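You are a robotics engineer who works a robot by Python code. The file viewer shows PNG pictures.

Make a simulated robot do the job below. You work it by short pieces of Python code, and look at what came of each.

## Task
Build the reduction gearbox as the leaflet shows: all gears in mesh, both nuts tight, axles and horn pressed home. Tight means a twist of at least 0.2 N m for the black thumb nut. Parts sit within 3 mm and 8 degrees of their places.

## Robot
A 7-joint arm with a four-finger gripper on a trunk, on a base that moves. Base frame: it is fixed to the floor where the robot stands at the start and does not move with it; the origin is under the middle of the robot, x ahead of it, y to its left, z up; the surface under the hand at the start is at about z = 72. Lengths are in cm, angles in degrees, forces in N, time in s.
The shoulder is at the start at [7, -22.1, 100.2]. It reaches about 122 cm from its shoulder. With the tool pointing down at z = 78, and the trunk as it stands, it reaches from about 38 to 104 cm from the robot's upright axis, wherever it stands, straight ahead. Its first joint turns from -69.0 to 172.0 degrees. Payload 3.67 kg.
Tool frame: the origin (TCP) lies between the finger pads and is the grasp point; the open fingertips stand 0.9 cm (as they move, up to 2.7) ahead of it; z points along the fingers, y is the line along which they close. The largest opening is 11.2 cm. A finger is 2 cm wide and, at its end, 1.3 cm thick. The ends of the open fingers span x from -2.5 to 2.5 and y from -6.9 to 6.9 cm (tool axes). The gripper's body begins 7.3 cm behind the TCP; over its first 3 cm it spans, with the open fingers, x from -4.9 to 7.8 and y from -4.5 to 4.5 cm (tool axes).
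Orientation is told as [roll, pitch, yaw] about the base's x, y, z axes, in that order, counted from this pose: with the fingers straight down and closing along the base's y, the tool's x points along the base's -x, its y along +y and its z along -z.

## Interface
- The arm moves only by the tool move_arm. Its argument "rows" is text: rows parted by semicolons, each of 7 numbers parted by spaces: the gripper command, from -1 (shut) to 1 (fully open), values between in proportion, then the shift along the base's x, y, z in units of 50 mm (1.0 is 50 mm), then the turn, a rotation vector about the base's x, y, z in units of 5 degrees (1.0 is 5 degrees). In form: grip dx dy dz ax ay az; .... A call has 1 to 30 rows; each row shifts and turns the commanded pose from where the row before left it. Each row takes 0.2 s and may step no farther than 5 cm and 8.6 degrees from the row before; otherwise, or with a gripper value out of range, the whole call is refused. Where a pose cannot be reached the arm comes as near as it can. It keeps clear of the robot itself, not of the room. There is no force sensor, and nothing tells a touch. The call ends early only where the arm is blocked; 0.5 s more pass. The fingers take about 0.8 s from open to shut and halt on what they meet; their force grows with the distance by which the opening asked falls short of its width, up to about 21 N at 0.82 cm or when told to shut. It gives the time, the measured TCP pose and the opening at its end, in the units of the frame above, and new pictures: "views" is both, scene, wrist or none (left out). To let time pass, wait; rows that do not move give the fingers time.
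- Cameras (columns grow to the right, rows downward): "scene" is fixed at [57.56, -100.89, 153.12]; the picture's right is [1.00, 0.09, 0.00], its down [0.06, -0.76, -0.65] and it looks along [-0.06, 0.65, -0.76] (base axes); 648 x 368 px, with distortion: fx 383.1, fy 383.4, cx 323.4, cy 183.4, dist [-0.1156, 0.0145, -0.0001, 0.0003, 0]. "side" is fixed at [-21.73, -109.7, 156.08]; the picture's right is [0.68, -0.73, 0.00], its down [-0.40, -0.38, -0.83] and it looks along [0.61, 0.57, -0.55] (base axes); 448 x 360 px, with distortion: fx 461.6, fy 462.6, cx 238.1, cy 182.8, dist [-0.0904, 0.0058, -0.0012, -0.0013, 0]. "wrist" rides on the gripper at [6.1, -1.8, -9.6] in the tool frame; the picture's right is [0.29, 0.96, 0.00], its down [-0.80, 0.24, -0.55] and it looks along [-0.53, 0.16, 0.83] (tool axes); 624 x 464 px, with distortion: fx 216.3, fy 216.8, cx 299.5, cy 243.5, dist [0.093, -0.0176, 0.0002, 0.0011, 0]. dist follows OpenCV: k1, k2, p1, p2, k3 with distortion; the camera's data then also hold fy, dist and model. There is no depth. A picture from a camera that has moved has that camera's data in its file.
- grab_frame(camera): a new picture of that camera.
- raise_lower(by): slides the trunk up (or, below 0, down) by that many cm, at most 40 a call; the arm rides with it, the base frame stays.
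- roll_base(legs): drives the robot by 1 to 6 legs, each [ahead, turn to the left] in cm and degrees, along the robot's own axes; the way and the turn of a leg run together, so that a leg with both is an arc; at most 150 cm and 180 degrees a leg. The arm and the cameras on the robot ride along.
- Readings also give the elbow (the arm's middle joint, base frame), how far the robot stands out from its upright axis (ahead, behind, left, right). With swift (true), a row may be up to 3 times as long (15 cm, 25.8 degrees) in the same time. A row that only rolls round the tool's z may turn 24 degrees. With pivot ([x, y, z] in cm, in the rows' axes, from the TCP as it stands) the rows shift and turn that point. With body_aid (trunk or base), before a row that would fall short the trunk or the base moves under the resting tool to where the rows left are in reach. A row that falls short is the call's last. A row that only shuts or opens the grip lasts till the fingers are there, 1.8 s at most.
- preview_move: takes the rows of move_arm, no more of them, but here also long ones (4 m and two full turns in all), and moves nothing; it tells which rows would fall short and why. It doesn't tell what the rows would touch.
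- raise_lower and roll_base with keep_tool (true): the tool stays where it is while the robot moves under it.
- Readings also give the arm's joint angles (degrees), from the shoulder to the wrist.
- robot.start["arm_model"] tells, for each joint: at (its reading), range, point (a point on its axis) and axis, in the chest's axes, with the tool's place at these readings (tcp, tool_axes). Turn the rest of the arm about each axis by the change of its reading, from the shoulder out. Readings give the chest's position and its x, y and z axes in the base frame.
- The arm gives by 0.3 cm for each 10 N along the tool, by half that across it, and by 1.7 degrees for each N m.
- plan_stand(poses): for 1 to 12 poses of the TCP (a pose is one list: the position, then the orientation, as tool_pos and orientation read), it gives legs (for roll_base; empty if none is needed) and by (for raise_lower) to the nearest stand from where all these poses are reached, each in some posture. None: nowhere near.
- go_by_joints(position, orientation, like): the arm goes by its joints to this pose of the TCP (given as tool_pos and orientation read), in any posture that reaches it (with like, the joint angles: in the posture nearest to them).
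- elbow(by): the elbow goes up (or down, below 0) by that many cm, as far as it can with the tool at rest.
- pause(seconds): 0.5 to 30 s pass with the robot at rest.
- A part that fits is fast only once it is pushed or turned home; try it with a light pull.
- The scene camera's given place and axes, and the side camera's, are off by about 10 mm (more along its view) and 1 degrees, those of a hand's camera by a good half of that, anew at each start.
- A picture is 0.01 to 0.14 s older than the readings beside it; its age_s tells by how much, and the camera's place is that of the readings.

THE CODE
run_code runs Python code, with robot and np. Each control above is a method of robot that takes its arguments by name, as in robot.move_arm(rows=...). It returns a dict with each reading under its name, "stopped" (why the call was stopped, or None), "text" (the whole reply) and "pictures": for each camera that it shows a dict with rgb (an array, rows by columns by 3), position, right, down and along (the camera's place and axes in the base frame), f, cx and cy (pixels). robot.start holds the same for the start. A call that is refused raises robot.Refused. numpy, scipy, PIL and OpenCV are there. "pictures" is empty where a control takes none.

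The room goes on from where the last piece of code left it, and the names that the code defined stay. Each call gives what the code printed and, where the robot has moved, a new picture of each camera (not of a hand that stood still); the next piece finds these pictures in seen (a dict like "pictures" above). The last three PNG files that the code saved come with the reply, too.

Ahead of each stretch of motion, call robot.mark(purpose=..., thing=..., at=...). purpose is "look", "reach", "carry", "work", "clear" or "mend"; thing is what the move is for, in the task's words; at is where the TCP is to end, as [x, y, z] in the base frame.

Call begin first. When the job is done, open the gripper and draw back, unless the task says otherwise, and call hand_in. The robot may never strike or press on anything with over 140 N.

Request:
begin()

```text
The code runs in /workdir/runs/start0.
time: 0.0
tool_pos: [64.75, -34.58, 111.83]
orientation: [0.1, 0.0, 0.0]
opening: 11.21
joint angles: [168.1, -1.0, -14.9, 103.1, 4.4, -65.7, -16.2]
elbow: [21.12, -21.93, 150.41]
trunk travel left (down, up): [-45.0, 39.0]
robot x, y, heading: [0.23, -0.01, 0.0]
stands out: [70.6, 28.0, 30.0, 42.4]
chest position: [0.03, -0.07, 100.14]
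chest axes: [[1.0, 0.0, -0.0001], [0.0, 1.0, 0.0003], [0.0001, -0.0003, 1.0]]
at 0 s; pictures: scene, wrist, side
```

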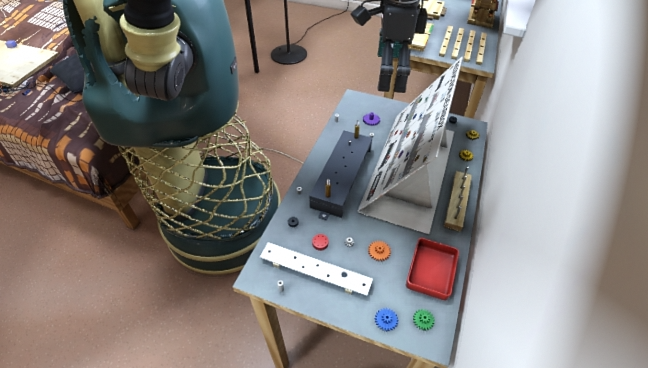

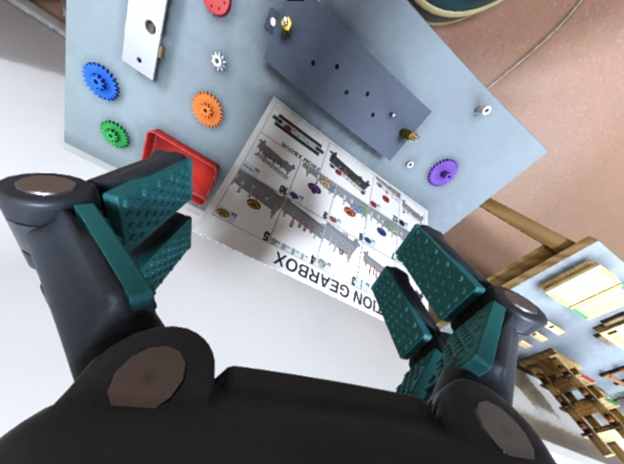

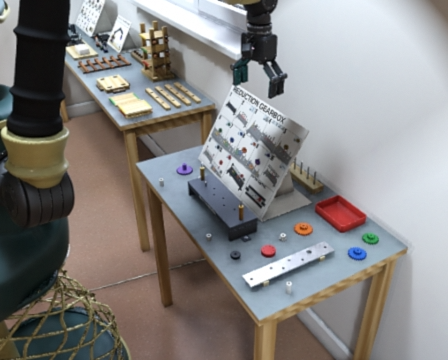

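```python
import cv2, os
from PIL import Image
print(robot.start.keys())
print(robot.start['text'])
print(robot.start['arm_model'])
for k,v in robot.start['pictures'].items():
    print(k, {a:(b if a!='rgb' else b.shape) for a,b in v.items()})
def save(name,img,s=1,box=None):
    if box is not None:
        x0,y0,x1,y1=box; img=img[y0:y1,x0:x1]
    if s!=1: img=cv2.resize(img,None,fx=s,fy=s,interpolation=cv2.INTER_CUBIC)
    Image.fromarray(img).save(name)
P=robot.start['pictures']
save('a.png',P['scene']['rgb'],4,(220,50,510,368))
save('b.png',P['wrist']['rgb'][::-1,::-1].copy(),3,(80,100,560,464))
save('c.png',P['side']['rgb'],4,(130,70,420,330))
print(os.getcwd(), os.listdir('.'))
```

```text
dict_keys(['stopped', 'text', 'time', 'tool_pos', 'orientation', 'opening', 'joint angles', 'elbow', 'trunk travel left (down, up)', 'robot x, y, heading', 'stands out', 'chest position', 'chest axes', 'pictures', 'arm_model'])
time: 0.0
tool_pos: [64.75, -34.58, 111.83]
orientation: [0.1, 0.0, 0.0]
opening: 11.21
joint angles: [168.1, -1.0, -14.9, 103.1, 4.4, -65.7, -16.2]
elbow: [21.12, -21.93, 150.41]
trunk travel left (down, up): [-45.0, 39.0]
robot x, y, heading: [0.23, -0.01, 0.0]
stands out: [70.6, 28.0, 30.0, 42.4]
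chest position: [0.03, -0.07, 100.14]
chest axes: [[1.0, 0.0, -0.0001], [0.0, 1.0, 0.0003], [0.0001, -0.0003, 1.0]]
{'at': [168.11, -1.04, -14.92, 103.09, 4.43, -65.72, -16.22], 'range': [[-66.0, 170.0], [-23.0, 147.0], [-147.0, 147.0], [2.0, 144.0], [-164.0, 164.0], [-115.0, 115.0], [-172.0, 172.0]], 'point': [[6.99, -13.58, 0.01], [6.99, -22.12, 0.02], [10.2, -21.83, 15.28], [21.15, -22.09, 50.18], [36.11, -26.16, 47.2], [64.68, -34.48, 33.79], [64.68, -34.49, 28.29]], 'axis': [[0.0, -1.0, 0.0003], [0.9786, -0.0001, -0.2058], [0.2058, 0.0185, 0.9784], [0.2484, 0.9661, -0.0705], [0.8753, -0.255, -0.4108], [-0.2796, -0.9601, 0.0002], [0.0004, -0.0003, -1.0]], 'slides': [False, False, False, False, False, False, False], 'tcp': [64.69, -34.49, 11.64], 'tool_axes': [[-1.0, 0.0004, -0.0004], [0.0004, 1.0, -0.0003], [0.0004, -0.0003, -1.0]]}
scene {'position': array([  57.56, -100.89,  153.12]), 'right': array([0.9963, 0.0854, 0.    ]), 'down': array([ 0.0649, -0.7568, -0.6504]), 'along': array([-0.0556,  0.6481, -0.7596]), 'f': 383.1, 'cx': 323.4, 'cy': 183.4, 'fy': 383.4, 'dist': array([-1.156e-01,  1.450e-02, -1.000e-04,  3.000e-04,  0.000e+00]), 'model': 'radial', 'age_s': 0.024, 'rgb': (368, 648, 3)}
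wrist {'position': array([ 58.68, -36.23, 121.38]), 'right': array([-2.881e-01,  9.576e-01,  5.000e-04]), 'down': array([0.7969, 0.2394, 0.5546]), 'along': array([ 0.531 ,  0.1602, -0.8321]), 'f': 216.3, 'cx': 299.5, 'cy': 243.5, 'fy': 216.8, 'dist': array([ 0.093 , -0.0176,  0.0002,  0.0011,  0.    ]), 'model': 'radial', 'age_s': 0.043, 'rgb': (464, 624, 3)}
side {'position': array([ -21.73, -109.7 ,  156.08]), 'right': array([ 0.6843, -0.7292,  0.    ]), 'down': array([-0.4043, -0.3794, -0.8322]), 'along': array([ 0.6069,  0.5695, -0.5544]), 'f': 461.6, 'cx': 238.1, 'cy': 182.8, 'fy': 462.6, 'dist': array([-0.0904,  0.0058, -0.0012, -0.0013,  0.    ]), 'model': 'radial', 'age_s': 0.045, 'rgb': (360, 448, 3)}
/workdir/runs/start0 ['now.json', '.link', '.new', 'a.png', '.mark', 'c.png', '.shown', 'printed.txt', 'pics', 'b.png']
at 0 s; pictures: a.png, b.png, c.png
```

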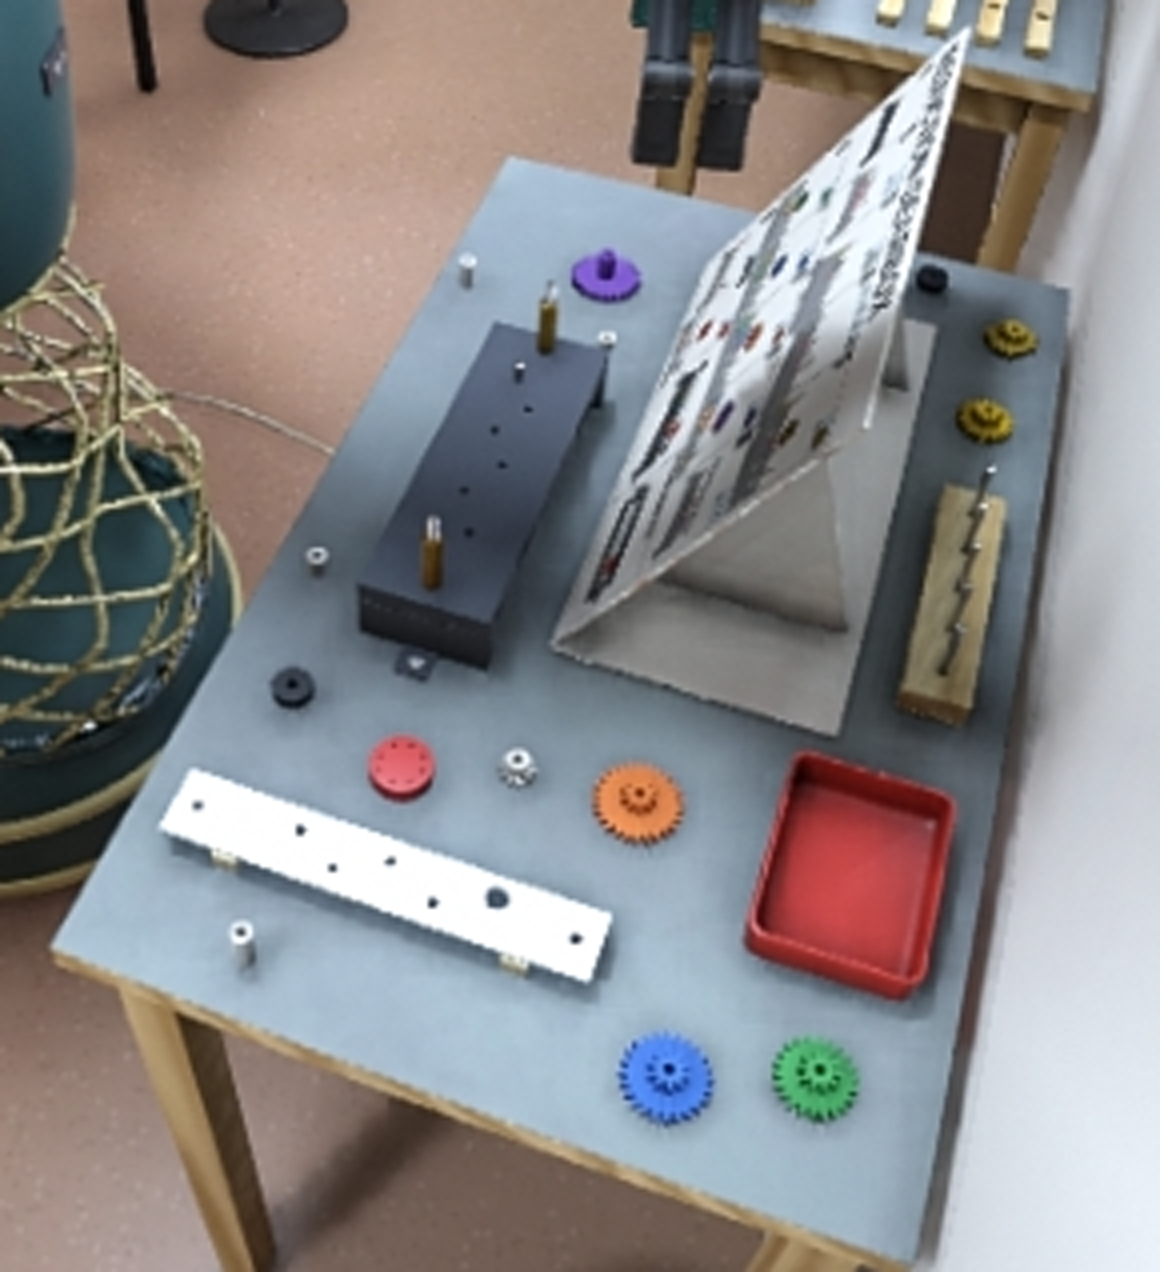

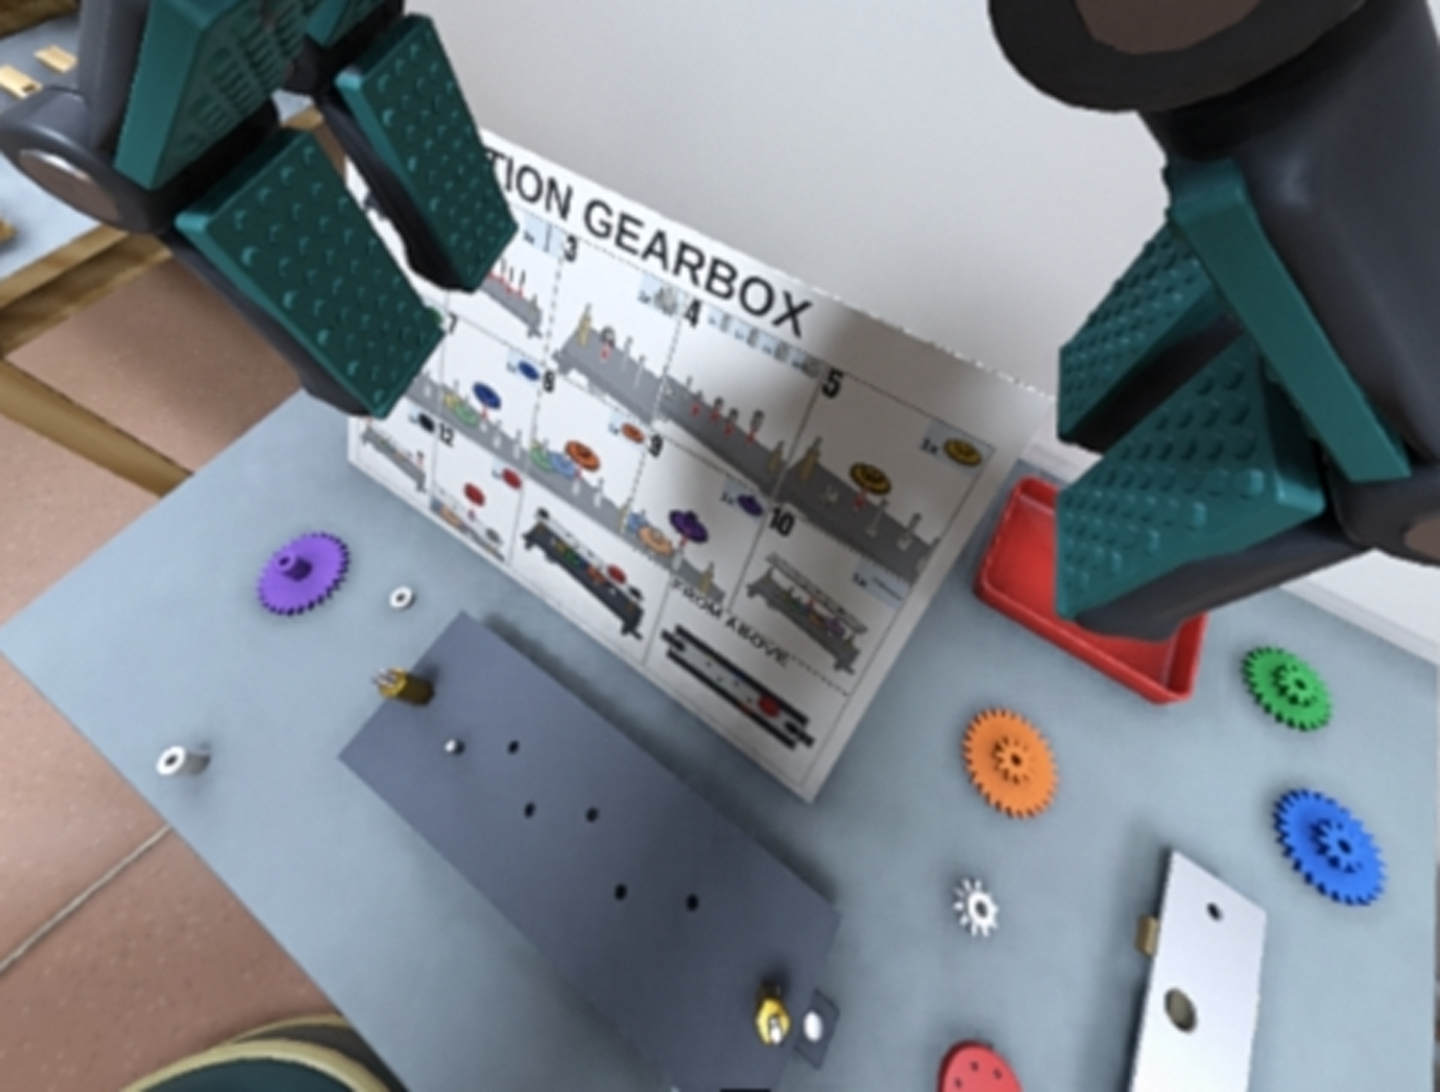

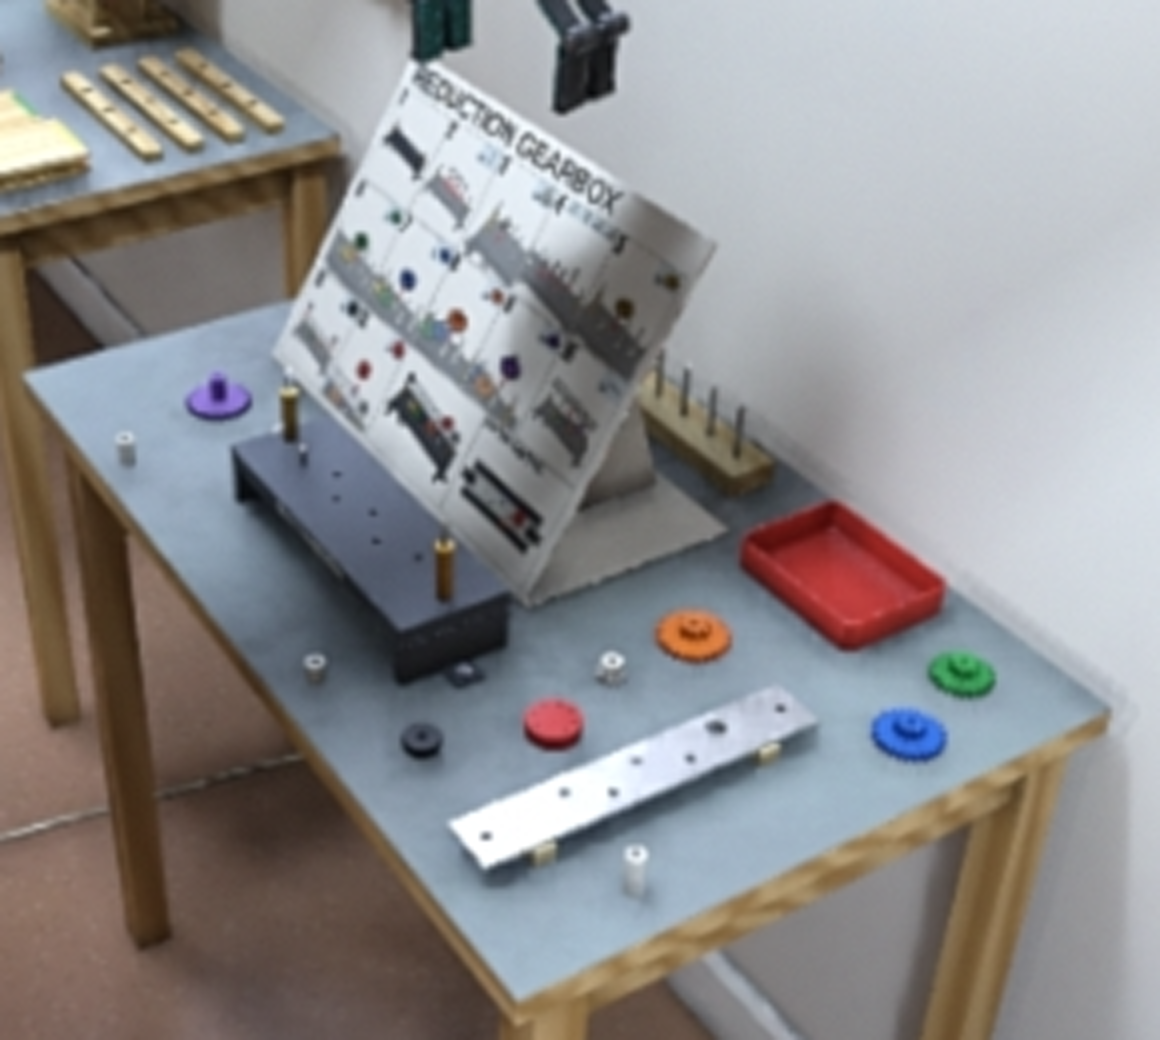

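```python
lib = r'''
import numpy as np, cv2, pickle
from PIL import Image
from scipy.spatial.transform import Rotation as Rot
def K(c): return np.array([[c['f'],0,c['cx']],[0,c['fy'],c['cy']],[0,0,1.]])
def Rc(c):
    M=np.array([c['right'],c['down'],c['along']],float)
    U,_,Vt=np.linalg.svd(M); return U@Vt   # world->cam
def proj(c,X):
    X=np.atleast_2d(np.array(X,float)); Y=(X-c['position'])@Rc(c).T
    x=Y[:,0]/Y[:,2]; y=Y[:,1]/Y[:,2]; k1,k2,p1,p2,k3=c['dist']; r2=x*x+y*y
    d=1+k1*r2+k2*r2**2+k3*r2**3
    xd=x*d+2*p1*x*y+p2*(r2+2*x*x); yd=y*d+p1*(r2+2*y*y)+2*p2*x*y
    return np.stack([c['f']*xd+c['cx'],c['fy']*yd+c['cy']],1)
def rays(c,uv):
    uv=np.atleast_2d(np.array(uv,float))
    n=cv2.undistortPointsIter(uv.reshape(-1,1,2),K(c),np.array(c['dist'],float),None,None,(cv2.TERM_CRITERIA_COUNT|cv2.TERM_CRITERIA_EPS,100,1e-10)).reshape(-1,2)
    d=np.c_[n,np.ones(len(n))]@Rc(c); return d/np.linalg.norm(d,axis=1,keepdims=True)
def onz(c,uv,z):
    d=rays(c,uv); t=(z-c['position'][2])/d[:,2]; return c['position']+d*t[:,None]
def tri(obs):
    A=np.zeros((3,3)); b=np.zeros(3)
    for c,uv in obs:
        d=rays(c,uv)[0]; M=np.eye(3)-np.outer(d,d); A+=M; b+=M@c['position']
    X=np.linalg.solve(A,b)
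    return X,[np.round(proj(c,X)[0]-np.array(uv),2) for c,uv in obs]
def save(name,img,s=1,box=None,grid=0):
    x0=y0=0
    if box is not None:
        x0,y0,x1,y1=[int(v) for v in box]; x0=max(x0,0); y0=max(y0,0); img=img[y0:y1,x0:x1]
    img=np.ascontiguousarray(img)
    if s!=1: img=cv2.resize(img,None,fx=s,fy=s,interpolation=cv2.INTER_CUBIC)
    if grid:
        img=img.copy(); h,w=img.shape[:2]
        for x in range((x0//grid+1)*grid,int(x0+w/s),grid):
            X=int((x-x0+.5)*s); cv2.line(img,(X,0),(X,8),(255,0,0),1); cv2.putText(img,str(x),(X-12,20),0,.4,(255,0,0),1)
        for y in range((y0//grid+1)*grid,int(y0+h/s),grid):
            Y=int((y-y0+.5)*s); cv2.line(img,(0,Y),(8,Y),(255,0,0),1); cv2.putText(img,str(y),(10,Y+4),0,.4,(255,0,0),1)
    Image.fromarray(img).save(name); return img
def planeview(c,O,ex,ey,w,h,res,interp=cv2.INTER_CUBIC):
    # picture of the plane O+u*ex+v*ey (u right, v down), res px/cm
    u,v=np.meshgrid((np.arange(int(w*res))+.5)/res,(np.arange(int(h*res))+.5)/res)
    X=np.array(O,float)+u.reshape(-1,1)*np.array(ex,float)+v.reshape(-1,1)*np.array(ey,float)
    p=proj(c,X).astype(np.float32)
    dep=(X-c['position'])@Rc(c)[2]
    dd=(X-c['position']); ca=dep/np.linalg.norm(dd,axis=1)
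    p[ca<0.45]=-100
    return cv2.remap(c['rgb'],p[:,0].reshape(u.shape),p[:,1].reshape(u.shape),interp)
R0=np.diag([-1.,1,-1])
def Rtool(o): return Rot.from_euler('xyz',o,degrees=True).as_matrix()@R0
def ori(R): return Rot.from_matrix(R@R0.T).as_euler('xyz',degrees=True)
'''
open('lib.py','w').write(lib); exec(lib)
P0=robot.start['pictures']
def sc(x,y): return ((x+.5)/4-.5+220,(y+.5)/4-.5+50)
def sd(x,y): return ((x+.5)/4-.5+130,(y+.5)/4-.5+70)
def wr(x,y): return (623-((x+.5)/3-.5+80),463-((y+.5)/3-.5+100))
pts={'purple':[(607,253),(218,377),(286,563)],
'sp1':[(467,261),(125,438),(171,761)],
'sp2':[(607,339),None,(400,597)],
'sp3':[(316,555),(315,661),None],
'sp4':[(241,931),(636,852),None],
'nut1':[(293,683),(421,735),None],
'horn':[(401,762),(553,716),None],
'pinion':[(518,759),(612,659),(981,909)],
'orange':[(639,793),(695,622),(1016,760)],
'blue':[(669,1070),(910,720),(1343,846)],
'green':[(819,1070),(963,660),(1299,684)],
'h1':[(528,409),(336,474),(513,747)],
'h2':[(495,430),(336,498),(530,810)],
'h3':[(502,465),(373,512),(592,814)],
'h4':[(464,491),(376,541),(621,891)],
'h5':[(469,532),(418,557),(692,902)],
'motor':[(519,367),(303,447),(451,746)],
'plate_big':[(497,898),(716,727),(1180,1010)],
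'plate_end':[(575,938),(780,708),(1214,911)],
'plate_end2':[(197,805),(486,835),None],
'leafBR':[(553,646),(528,602),(811,801)],
'leafTR':[(866,428),(716,243),None],
'leafTL':[(968,28),(415,60),None],
'leafBL':[None,(273,356),(349,461)],
'tableNL':[(512,157),(24,373),None],
'tableNR':[(53,950),(516,1003),None],
'ax_a':[(960,630),(742,408),None],
}
for k,(a,b,c) in pts.items():
    obs=[]
    if a: obs.append((P0['scene'],sc(*a)))
    if b: obs.append((P0['side'],sd(*b)))
    if c: obs.append((P0['wrist'],wr(*c)))
    X,e=tri(obs); print(k,X.round(1),e)
f1=robot.grab_frame(camera='wrist'); print(f1.keys()); print(np.abs(f1['pictures']['wrist']['rgb'].astype(int)-P0['wrist']['rgb']).mean())
```

```text
purple [64.2 -2.7 74. ] [array([-1.48,  1.18]), array([-1.79, -1.68]), array([-4.41,  2.47])]
sp1 [52.9 -4.2 73.8] [array([-1.67,  0.56]), array([-1.64, -1.74]), array([-6.71,  3.93])]
sp2 [64.4 -9.4 71.2] [array([-1.72,  0.07]), array([-1.3,  2.6])]
sp3 [ 45.1 -35.1  72.6] [array([-0.03,  1.76]), array([-1.01, -1.38])]
sp4 [ 44.6 -63.9  74.2] [array([-0.05,  1.98]), array([-1.28, -1.27])]
nut1 [ 44.9 -45.5  72.2] [array([-0.03,  1.83]), array([-1.1 , -1.36])]
horn [ 52.4 -50.8  72.2] [array([-0.02,  1.79]), array([-1.08, -1.22])]
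pinion [ 59.1 -50.6  73. ] [array([-1.85,  1.83]), array([-0.93, -1.35]), array([0.09, 3.3 ])]
orange [ 66.6 -52.3  72.8] [array([-1.5 ,  1.94]), array([-0.81, -1.24]), array([0.27, 2.05])]
blue [ 68.1 -69.4  72.9] [array([-1.83,  1.89]), array([-0.15, -1.43]), array([1.86, 1.89])]
green [ 76.3 -68.8  72.7] [array([-1.49,  1.94]), array([-0.07, -1.42]), array([1.57, 0.96])]
h1 [ 58.5 -23.4  76.3] [array([-1.59,  1.21]), array([-1.54, -1.3 ]), array([-3.02,  3.55])]
h2 [ 56.2 -25.8  76.4] [array([-1.8,  1.2]), array([-1.58, -1.38]), array([-3.28,  4.3 ])]
h3 [ 56.9 -29.1  76.3] [array([-1.7 ,  1.35]), array([-1.49, -1.34]), array([-2.55,  3.93])]
h4 [ 54.5 -31.8  76.4] [array([-1.8 ,  1.53]), array([-1.49, -1.53]), array([-2.41,  4.44])]
h5 [ 55.1 -35.5  76.4] [array([-1.71,  1.6 ]), array([-1.49, -1.46]), array([-1.96,  4.19])]
motor [ 57.7 -20.7  77.9] [array([-1.49,  0.78]), array([-1.6 , -1.16]), array([-3.97,  3.68])]
plate_big [ 58.3 -60.2  73.1] [array([-1.96,  2.13]), array([-0.73, -1.61]), array([1.23, 3.29])]
plate_end [ 62.9 -62.3  73.1] [array([-1.85,  2.11]), array([-0.52, -1.54]), array([1.4 , 2.49])]
plate_end2 [ 40.5 -55.4  72.8] [array([-0.05,  1.91]), array([-1.23, -1.36])]
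leafBR [ 61.  -40.9  71.8] [array([-1.75,  1.83]), array([-1.57, -1.31]), array([-1.25,  3.4 ])]
leafTR [ 76.  -44.7  97.2] [array([-0.11,  2.75]), array([-1.08, -1.7 ])]
leafTL [87.8 -4.2 96.6] [array([-0.41,  3.2 ]), array([-0.92, -2.38])]
leafBL [72.4 -0.5 71.5] [array([-2., -1.]), array([-3.97,  0.21])]
tableNL [56.4 14.5 70.5] [array([-0.05,  1.25]), array([-0.57, -1.1 ])]
tableNR [ 33.3 -64.3  70.5] [array([-0.07,  1.53]), array([-1.08, -1.08])]
ax_a [ 86.7 -41.6  77.1] [array([0.  , 1.97]), array([-0.96, -1.2 ])]
dict_keys(['stopped', 'text', 'taken', 'pictures'])
10.82995666629826
at 0 s; pictures: none, as the robot has not moved
```

```python
fs=[robot.grab_frame(camera='wrist')['pictures']['wrist'] for i in range(4)]
for f in fs: print(f['rgb'].mean(), np.abs(f['rgb'].astype(int)-fs[0]['rgb']).mean(), f['position'], f['age_s'])
print(P0['wrist']['rgb'].mean())
print(f1['text'], f1['taken'])
save('a.png',np.hstack([P0['wrist']['rgb'],fs[-1]['rgb']]))
print(os.listdir('pics'))
```

```text
119.48574846190687 0.0 [ 58.68 -36.23 121.38] 0.043
122.82936951996759 3.380691865605659 [ 58.68 -36.23 121.38] 0.043
117.12261227158857 2.433234554597701 [ 58.68 -36.23 121.38] 0.043
123.20076490200412 3.7448618939728853 [ 58.68 -36.23 121.38] 0.043
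121.80474276083112
taken 
['001_scene.png', '005_wrist.json', '000_scene.png', '004_wrist.json', '000_wrist.json', '000_scene.json', '004_wrist.png', '005_wrist.png', '001_wrist.json', '001_side.png', '001_side.json', '001_wrist.png', '000_wrist.png', '002_wrist.png', '006_wrist.png', '006_wrist.json', '003_wrist.png', '002_wrist.json', '003_wrist.json', '000_side.json', '001_scene.json', '000_side.png']
at 0 s; pictures: a.png
```

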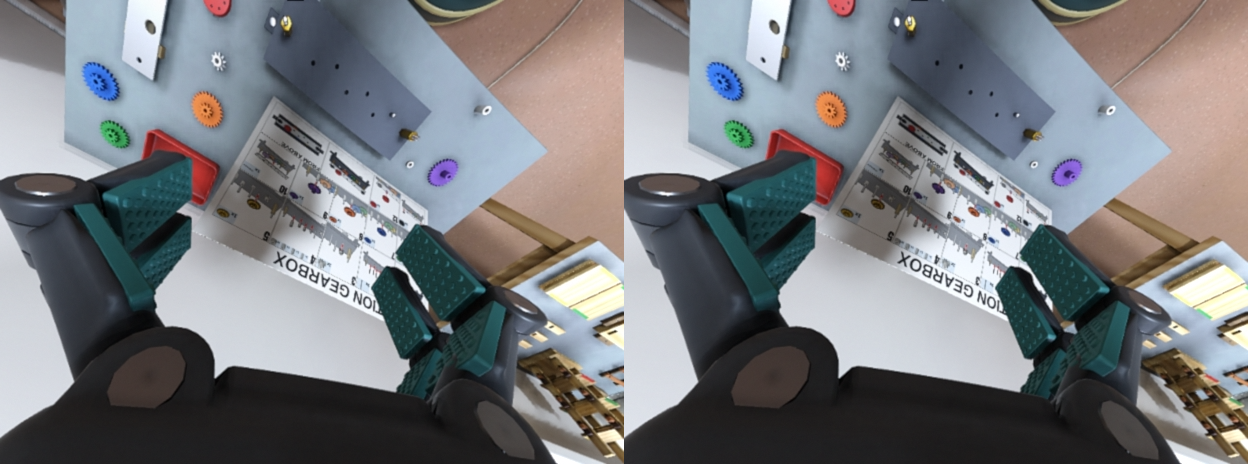

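```python
lib2 = r'''
AM=robot.start['arm_model']
def fk(q,chest=None):
    R=np.eye(3); t=np.zeros(3); pts=[]
    for i in range(7):
        p=R@np.array(AM['point'][i])+t; a=R@np.array(AM['axis'][i]); a/=np.linalg.norm(a); pts.append(p)
        Ri=Rot.from_rotvec(a*np.radians(q[i]-AM['at'][i])).as_matrix()
        R=Ri@R; t=Ri@(t-p)+p
    tcp=R@np.array(AM['tcp'])+t; Rt=R@np.array(AM['tool_axes']).T
    pts=np.array(pts)
    if chest is not None:
        c,A=chest; A=np.array(A).T
        return A@tcp+c,A@Rt,pts@A.T+c
    return tcp,Rt,pts
def Rz(a): return Rot.from_euler('z',a,degrees=True).as_matrix()
def Ry(a): return Rot.from_euler('y',a,degrees=True).as_matrix()
def Rx(a): return Rot.from_euler('x',a,degrees=True).as_matrix()
def RT(yaw,pitch=0,roll=0): return Rtool([roll,pitch,yaw])
def gcmd(w): return float(np.clip(w/11.2*2-1,-1,1))
class St: pass
def mkrows(p0,R0_,g0,way,step=4.0,astep=7.5):
    # way: list of (p,R,g[,step]) ; straight segments
    rows=[]; p=np.array(p0,float); R=R0_; g=g0
    for w in way:
        p1=p if w[0] is None else np.array(w[0],float); R1=R if w[1] is None else w[1]; g1=g if w[2] is None else w[2]
        st=w[3] if len(w)>3 else step
        rv=Rot.from_matrix(R1@R.T).as_rotvec(degrees=True)
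        ang=np.linalg.norm(rv); a_=astep
        if len(w)>4: a_=w[4]
        n=max(1,int(np.ceil(np.linalg.norm(p1-p)/st-1e-6)),int(np.ceil(ang/a_-1e-6)))
        for i in range(n):
            rows.append([g+(g1-g)*(i+1)/n,*((p1-p)/n/5),*(rv/n/5)])
        p,R,g=p1,R1,g1
    return rows,p,R,g
def txt(rows): return '; '.join(' '.join('%.5f'%v for v in r) for r in rows)
def brief(r): 
    print('t',r['time'],'pos',r['tool_pos'],'ori',r['orientation'],'open',r['opening'],'q',r['joint angles'],'chest',r['chest position'],'stopped',r['stopped'])
def rec(r,name=None):
    S.r=r
    if r['pictures'] and name:
        V[name]={'pics':r['pictures'],'p':np.array(r['tool_pos']),'o':np.array(r['orientation']),'open':r['opening'],'cp':S.p.copy(),'cR':S.R.copy(),'q':np.array(r['joint angles']),'chest':(np.array(r['chest position']),np.array(r['chest axes']))}
    LOG.append((S.p.copy(),S.R.copy(),S.g,{k:v for k,v in r.items() if k not in('pictures',)}))
def go(way,name=None,step=4.0,astep=7.5,views=None,quiet=False,**kw):
    rows,p,R,g=mkrows(S.p,S.R,S.g,way,step,astep)
    for i in range(0,len(rows),30):
        last=i+30>=len(rows)
        a=dict(rows=txt(rows[i:i+30]),**kw)
        if last and name: a['views']=views or 'wrist'
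        r=robot.move_arm(**a)
        if r['stopped']:
            print('STOPPED',r['text']); S.p=np.array(r['tool_pos']); S.R=Rtool(r['orientation']); S.g=rows[min(i+29,len(rows)-1)][0]; rec(r,name); raise RuntimeError('stopped')
    S.p,S.R,S.g=p,R,g; rec(r,name)
    if not quiet:
        brief(r); print('   err',(np.array(r['tool_pos'])-p).round(2),Rot.from_matrix(Rtool(r['orientation'])@R.T).as_rotvec(degrees=True).round(2))
    return r
def prev(way,step=4.0,astep=7.5):
    rows,p,R,g=mkrows(S.p,S.R,S.g,way,100,100)
    r=robot.preview_move(rows=txt(rows)); print(r['text']); return r
'''
open('lib2.py','w').write(lib2); exec(lib2)
S=St(); S.p=np.array(robot.start['tool_pos']); S.R=Rtool(robot.start['orientation']); S.g=1.0; S.r=robot.start
V={}; LOG=[]
V['start']={'pics':P0,'p':S.p.copy(),'o':np.array(robot.start['orientation']),'open':11.2,'cp':S.p.copy(),'cR':S.R.copy(),'q':np.array(robot.start['joint angles']),'chest':(np.array(robot.start['chest position']),np.array(robot.start['chest axes']))}
c=P0['wrist']; Rw=S.R
camp=Rw.T@(c['position']-S.p); camR=Rc(c)@Rw   # tool->cam
print(camp,camR)
def wcam(p,R,base=c):
    d=dict(base); M=camR@R.T
    d['position']=np.array(p)+R@camp; d['right'],d['down'],d['along']=M; return d
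TL=np.array([87.8,-4.2,97.]); TR=np.array([76.2,-44.7,97.]); BR=np.array([61,-40.7,71.8])
ex=(TR-TL)/np.linalg.norm(TR-TL); ey=(BR-TR); ey-=ex*(ey@ex); print(np.linalg.norm(ey)); ey/=np.linalg.norm(ey); nL=-np.cross(ex,ey); print(ex,ey,nL)
# finger mask
mask=np.zeros((464,624),np.uint8)
cv2.fillPoly(mask,[np.array([(0,172),(100,172),(160,150),(195,155),(195,250),(160,300),(215,345),(230,365),(400,385),(410,360),(370,285),(420,222),(490,280),(550,310),(530,380),(560,464),(0,464),(70,380),(0,220)])],1)
def cover(p,R):
    cc=wcam(p,R); u,v=np.meshgrid(np.arange(1,42,1.),np.arange(1,30,1.))
    X=TL+u.reshape(-1,1)*ex+v.reshape(-1,1)*ey
    a=proj(cc,X); b=proj(cc,X+ex*.1); d=proj(cc,X+ey*.1)
    J=np.stack([(b-a),(d-a)],2)*10; s=np.linalg.svd(J)[1][:,1]
    dd=X-cc['position']; ca=(dd@cc['along'])/np.linalg.norm(dd,axis=1)
    ok=(a[:,0]>0)&(a[:,0]<623)&(a[:,1]>0)&(a[:,1]<463)&(ca>.45)
    ai=np.clip(a,0,[623,463]).astype(int); ok&=mask[ai[:,1],ai[:,0]]==0
    return (s*ok).reshape(u.shape)
for pitch in(-30,-45):
  for (a,b,d) in[(28,6,6),(28,10,6),(12,6,6)]:
    p=TL+a*ex+b*ey+d*nL; print(pitch,a,b,d,p.round(1)); print(cover(p,RT(-16,pitch))[3::4,1::4].round().astype(int))
```

```text
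[ 6.07       -1.6333296  -9.55286525] [[ 0.28807884  0.957606    0.00115034]
 [-0.79690786  0.2404014  -0.55420667]
 [-0.53098818  0.1587385   0.8323783 ]]
29.697886448695485
[-0.27534808 -0.9613446   0.        ] [-0.50866939  0.14569296 -0.84854523] [-0.81574438  0.2336453   0.52912285]
-30 28 6 6 [ 72.1 -28.8  95.1]
[[10  0  0  0  0 11 12 13 13  0]
 [10 10 10  0  0 12 12 13 14  0]
 [10 10 11 11 11 12 12 13 14 15]
 [10 10 11 11 12 12 13 14 14 15]
 [ 0 11 11 12 12 13 13 14 15  0]
 [ 0 11 11 12 13 13  0  0  0  0]
 [ 0  0 11  0  0  0  0  0  0  0]]
-30 28 10 6 [ 70.1 -28.3  91.7]
[[ 9  0  0  0 11 11 12 12 13  0]
 [10  0  0  0  0 11 12 13 13  0]
 [10 10 10  0  0 12 12 13 14  0]
 [10 10 11 11 11 12 12 13 14 15]
 [10 10 11 11 12 12 13 14 14 15]
 [ 0 11 11 12 12 13 13 14 15  0]
 [ 0 11 11 12 13 13  0  0  0  0]]
-30 12 6 6 [ 76.5 -13.5  95.1]
[[ 0 11 12 13 13  0  0  0  0  0]
 [ 0 12 12 13 14  0 16 17  0  0]
 [11 12 12 13 14 15 16 17  0  0]
 [12 12 13 14 14 15 17  0  0  0]
 [12 13 13 14 15  0  0  0  0  0]
 [13 13  0  0  0  0  0  0  0  0]
 [ 0  0  0  0  0  0  0  0  0  0]]
-45 28 6 6 [ 72.1 -28.8  95.1]
[[ 8  0  0  0  0 10 11 12 12  0]
 [ 8  9 10 10 11 12 13 14 14 15]
 [ 0 10 11 11 12 13 14 15 16 17]
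 [ 0  0 12 13 14 15 16 17 18  0]
 [ 0  0  0 14 16 17  0  0  0  0]
 [ 0  0  0  0  0  0  0  0  0  0]
 [ 0  0  0  0  0  0  0  0  0  0]]
-45 28 10 6 [ 70.1 -28.3  91.7]
[[ 0  0  0  0  9  9 10 10 11  0]
 [ 8  0  0  0  0 10 11 12 12  0]
 [ 8  9 10 10 11 12 13 14 14 15]
 [ 0 10 11 11 12 13 14 15 16 17]
 [ 0  0 12 13 14 15 16 17 18  0]
 [ 0  0  0 14 16 17  0  0  0  0]
 [ 0  0  0  0  0  0  0  0  0  0]]
-45 12 6 6 [ 76.5 -13.5  95.1]
[[ 0 10 11 12 12  0  0 14  0  0]
 [11 12 13 14 14 15 15  0  0  0]
 [12 13 14 15 16 17 18  0  0  0]
 [14 15 16 17 18  0  0  0  0  0]
 [16 17  0  0  0  0  0  0  0  0]
 [ 0  0  0  0  0  0  0  0  0  0]
 [ 0  0  0  0  0  0  0  0  0  0]]
at 0 s; pictures: none, as the robot has not moved
```

```python
p=TL+26*ex+11*ey+5.5*nL; R=RT(-16,-28)
print(p, cover(p,R)[3::4,1::4].round().astype(int))
prev([(p,R,1)])
robot.mark(purpose='look',thing='leaflet',at=p.round(1).tolist())
r=go([(p,R,1)],'L1',step=3.5,views='both')
cc=r['pictures']['wrist']
save('a.png',planeview(cc,TL+ex*10-ey*1,ex,ey,34,32,42))
```

```text
[ 70.55899252 -26.30728778  90.57617808] [[ 0  0  0 11 11 12 12 13  0  0]
 [ 0  0  0  0 11 12 13 13  0  0]
 [10 11  0  0 12 12 13 14  0  0]
 [10 11 11 11 12 12 13 14 15 16]
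 [10 11 11 12 12 13 13 14 15 16]
 [10 11 11 12 12 13 14 14 15  0]
 [10 11 12 12 13 13  0  0  0  0]]
every row is in reach
t 1.9 pos [70.25, -26.31, 90.61] ori [0.0, -27.8, -16.2] open 11.21 q [157.7, -8.0, -6.8, 122.8, 18.5, -9.1, -2.3] chest [-0.0, -0.08, 100.15] stopped None
   err [-0.31 -0.    0.03] [ 0.06  0.19 -0.2 ]
at 2 s; pictures: scene, wrist, side, a.png
```

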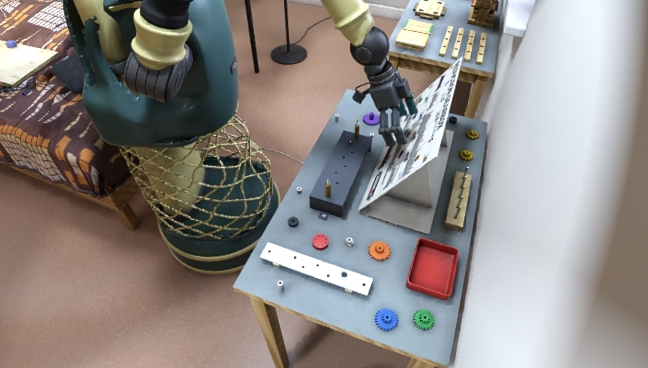

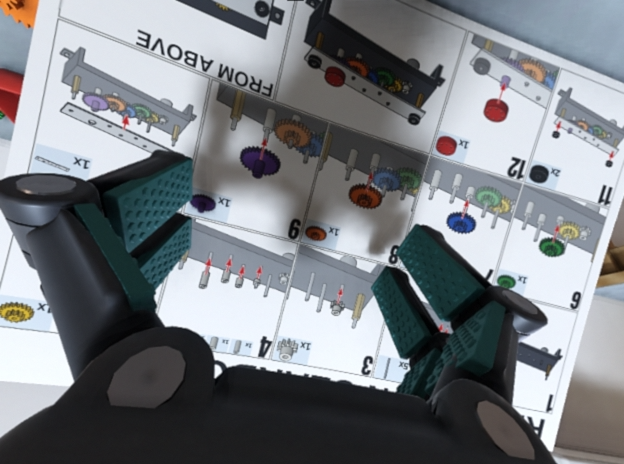

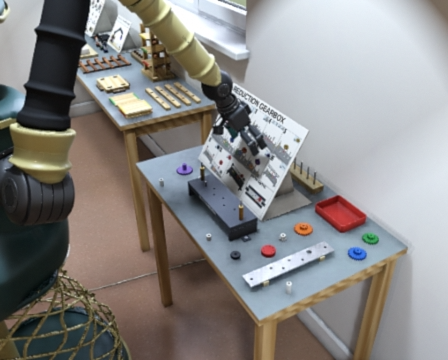

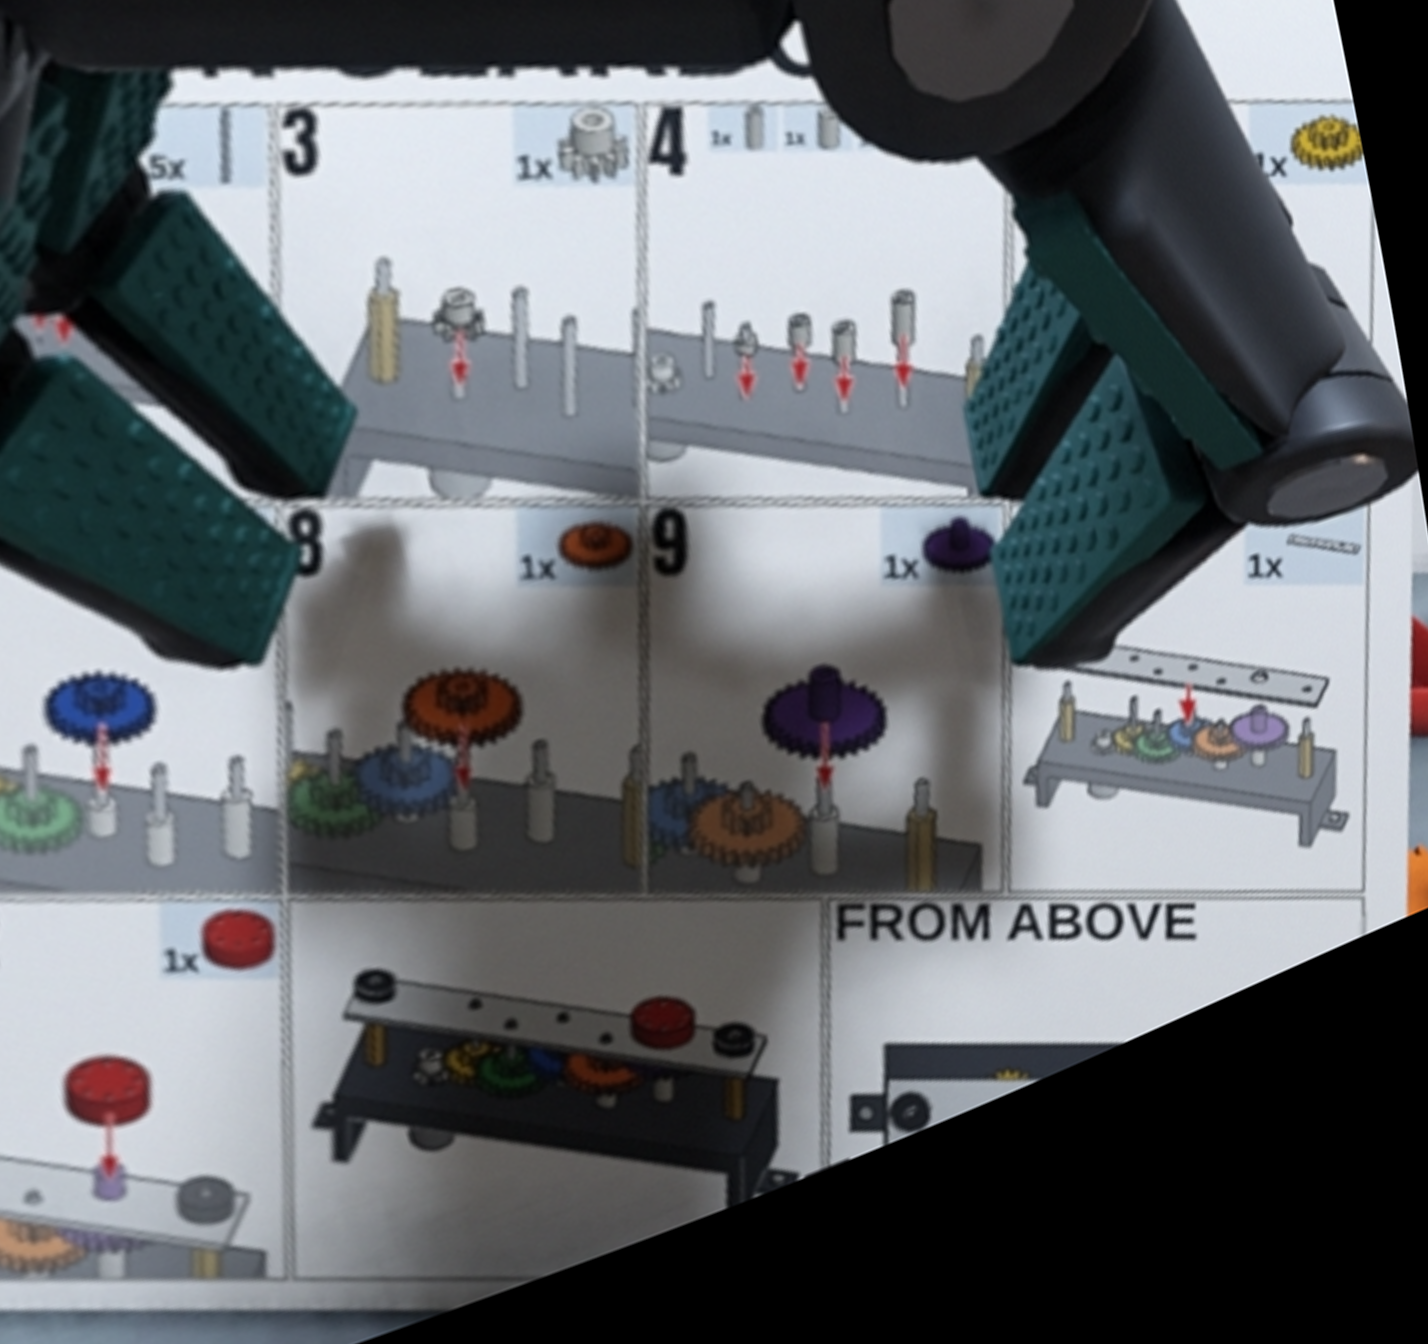

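```python
cc=V['L1']['pics']['wrist']
save('a.png',planeview(cc,TL-ex*1+ey*10,ex,ey,22,21,50))
for a,b in[(26,0),(28,1),(27,-1)]:
    p=TL+a*ex+b*ey+4.5*nL; R=RT(-16,-28)
    print(p, cover(p,R)[3:12:2,1::3].round().astype(int))
```

```text
[ 76.97010018 -28.14355565  99.38105281] [[11 11 11 12 12 12 13 13 14 14 15 16 17 18]
 [11 11 12 12 12 12 13 13 14 14 15 16 17 18]
 [11 11 12 12 12 13 13 13 14 15 15 16 17 18]
 [11 11 12 12 12 13 13 14 14 15 16 16 17  0]
 [11 11 12 12 12 13 13 14 14 15 16 17  0  0]]
[ 75.91073462 -29.92055189  98.53250757] [[10 11 11 12 12  0 12 13 13 14 14 15 16 17]
 [11 11 11 12 12 12 12 13 13 14 15 15 16 17]
 [11 11 11 12 12 12 13 13 13 14 15 16 16 17]
 [ 0 11 11 12 12 12 13 13 14 14 15 16 17 18]
 [ 0 11 11 12 12 13 13 13 14 14 15 16 17  0]]
[ 77.20342148 -29.25059321 100.22959804] [[11 11 11 12 12 12 13 13 14 14 15 16 17 18]
 [11 11 11 12 12 12 13 13 14 14 15 16 17 18]
 [11 11 12 12 12 12 13 13 14 14 15 16 17 18]
 [11 11 12 12 12 13 13 13 14 15 15 16 17  0]
 [ 0 11 12 12 12 13 13 14 14 15 16  0  0  0]]
at 2 s; pictures: a.png
```

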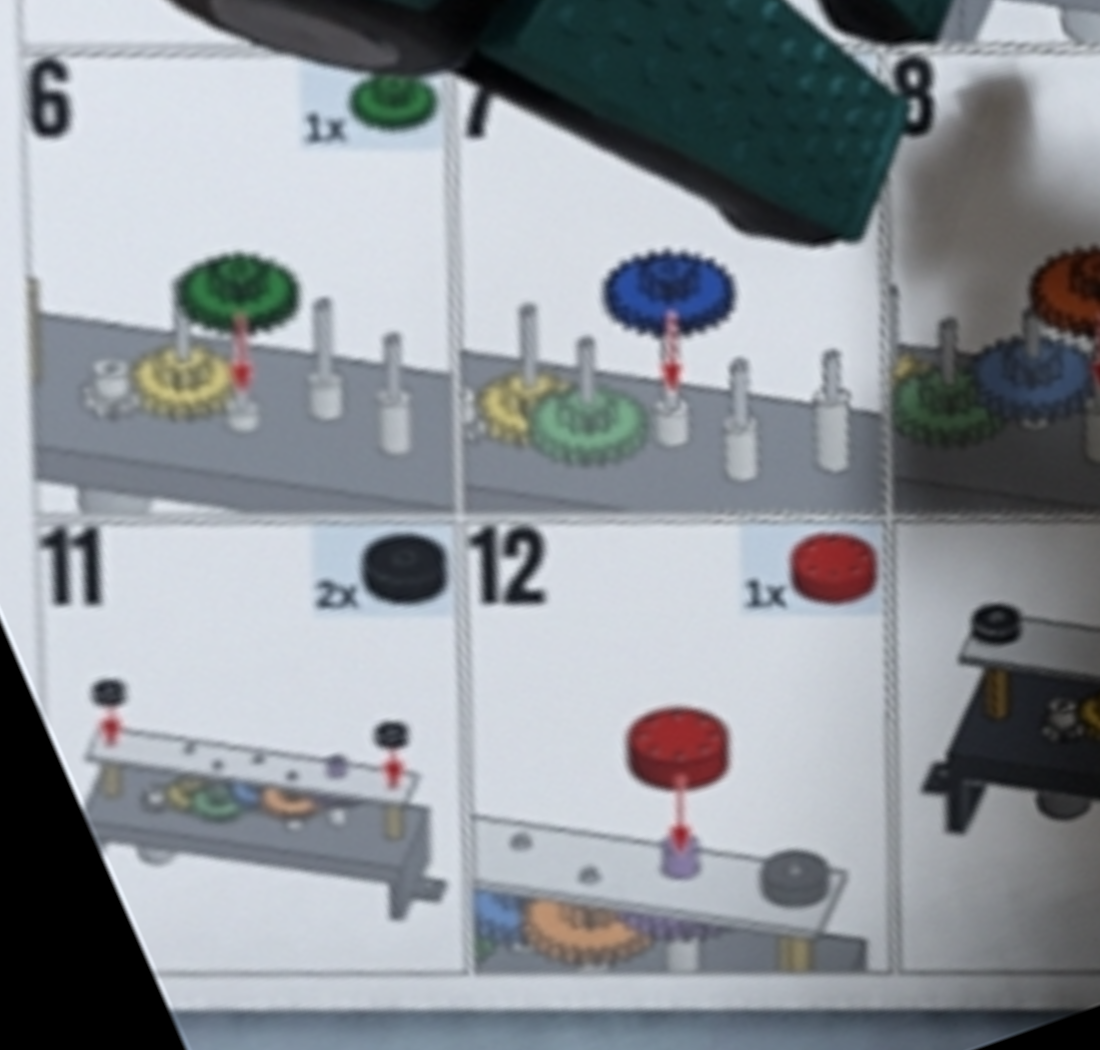

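```python
p=TL+28*ex-1.0*ey+3.8*nL; R=RT(-16,-28)
print(p, cover(p,R)[3:12:2,1::3].round().astype(int))
robot.mark(purpose='look',thing='leaflet',at=p.round(1).tolist())
r=go([(p,R,1)],'L2',step=3.5,views='both')
cc=r['pictures']['wrist']
save('a.png',planeview(cc,TL+ex*0+ey*2,ex,ey,26,11,55))
save('b.png',planeview(cc,TL+ex*24+ey*2,ex,ey,19,11,80))
```

```text
[ 77.49909446 -30.37548952  99.85921205] [[11 11 12 12 12 13 13 13 14 15 15 16 17 18]
 [ 0 11 12 12 12 13 13 14 14 15 16 16 17 18]
 [ 0 11 12 12 13 13 13 14 14 15 16 17 18 19]
 [ 0 11 12 12 13 13 13 14 14 15 16 17 18  0]
 [ 0  0 12 12 13 13 14 14 15 15 16  0  0  0]]
t 3.3 pos [77.63, -30.65, 99.77] ori [0.1, -27.7, -16.2] open 11.21 q [158.0, -6.9, -12.0, 109.3, 15.7, -23.3, -2.9] chest [0.03, -0.06, 100.14] stopped None
   err [ 0.13 -0.27 -0.09] [ 0.17  0.26 -0.15]
at 3 s; pictures: scene, wrist, side, a.png, b.png
```

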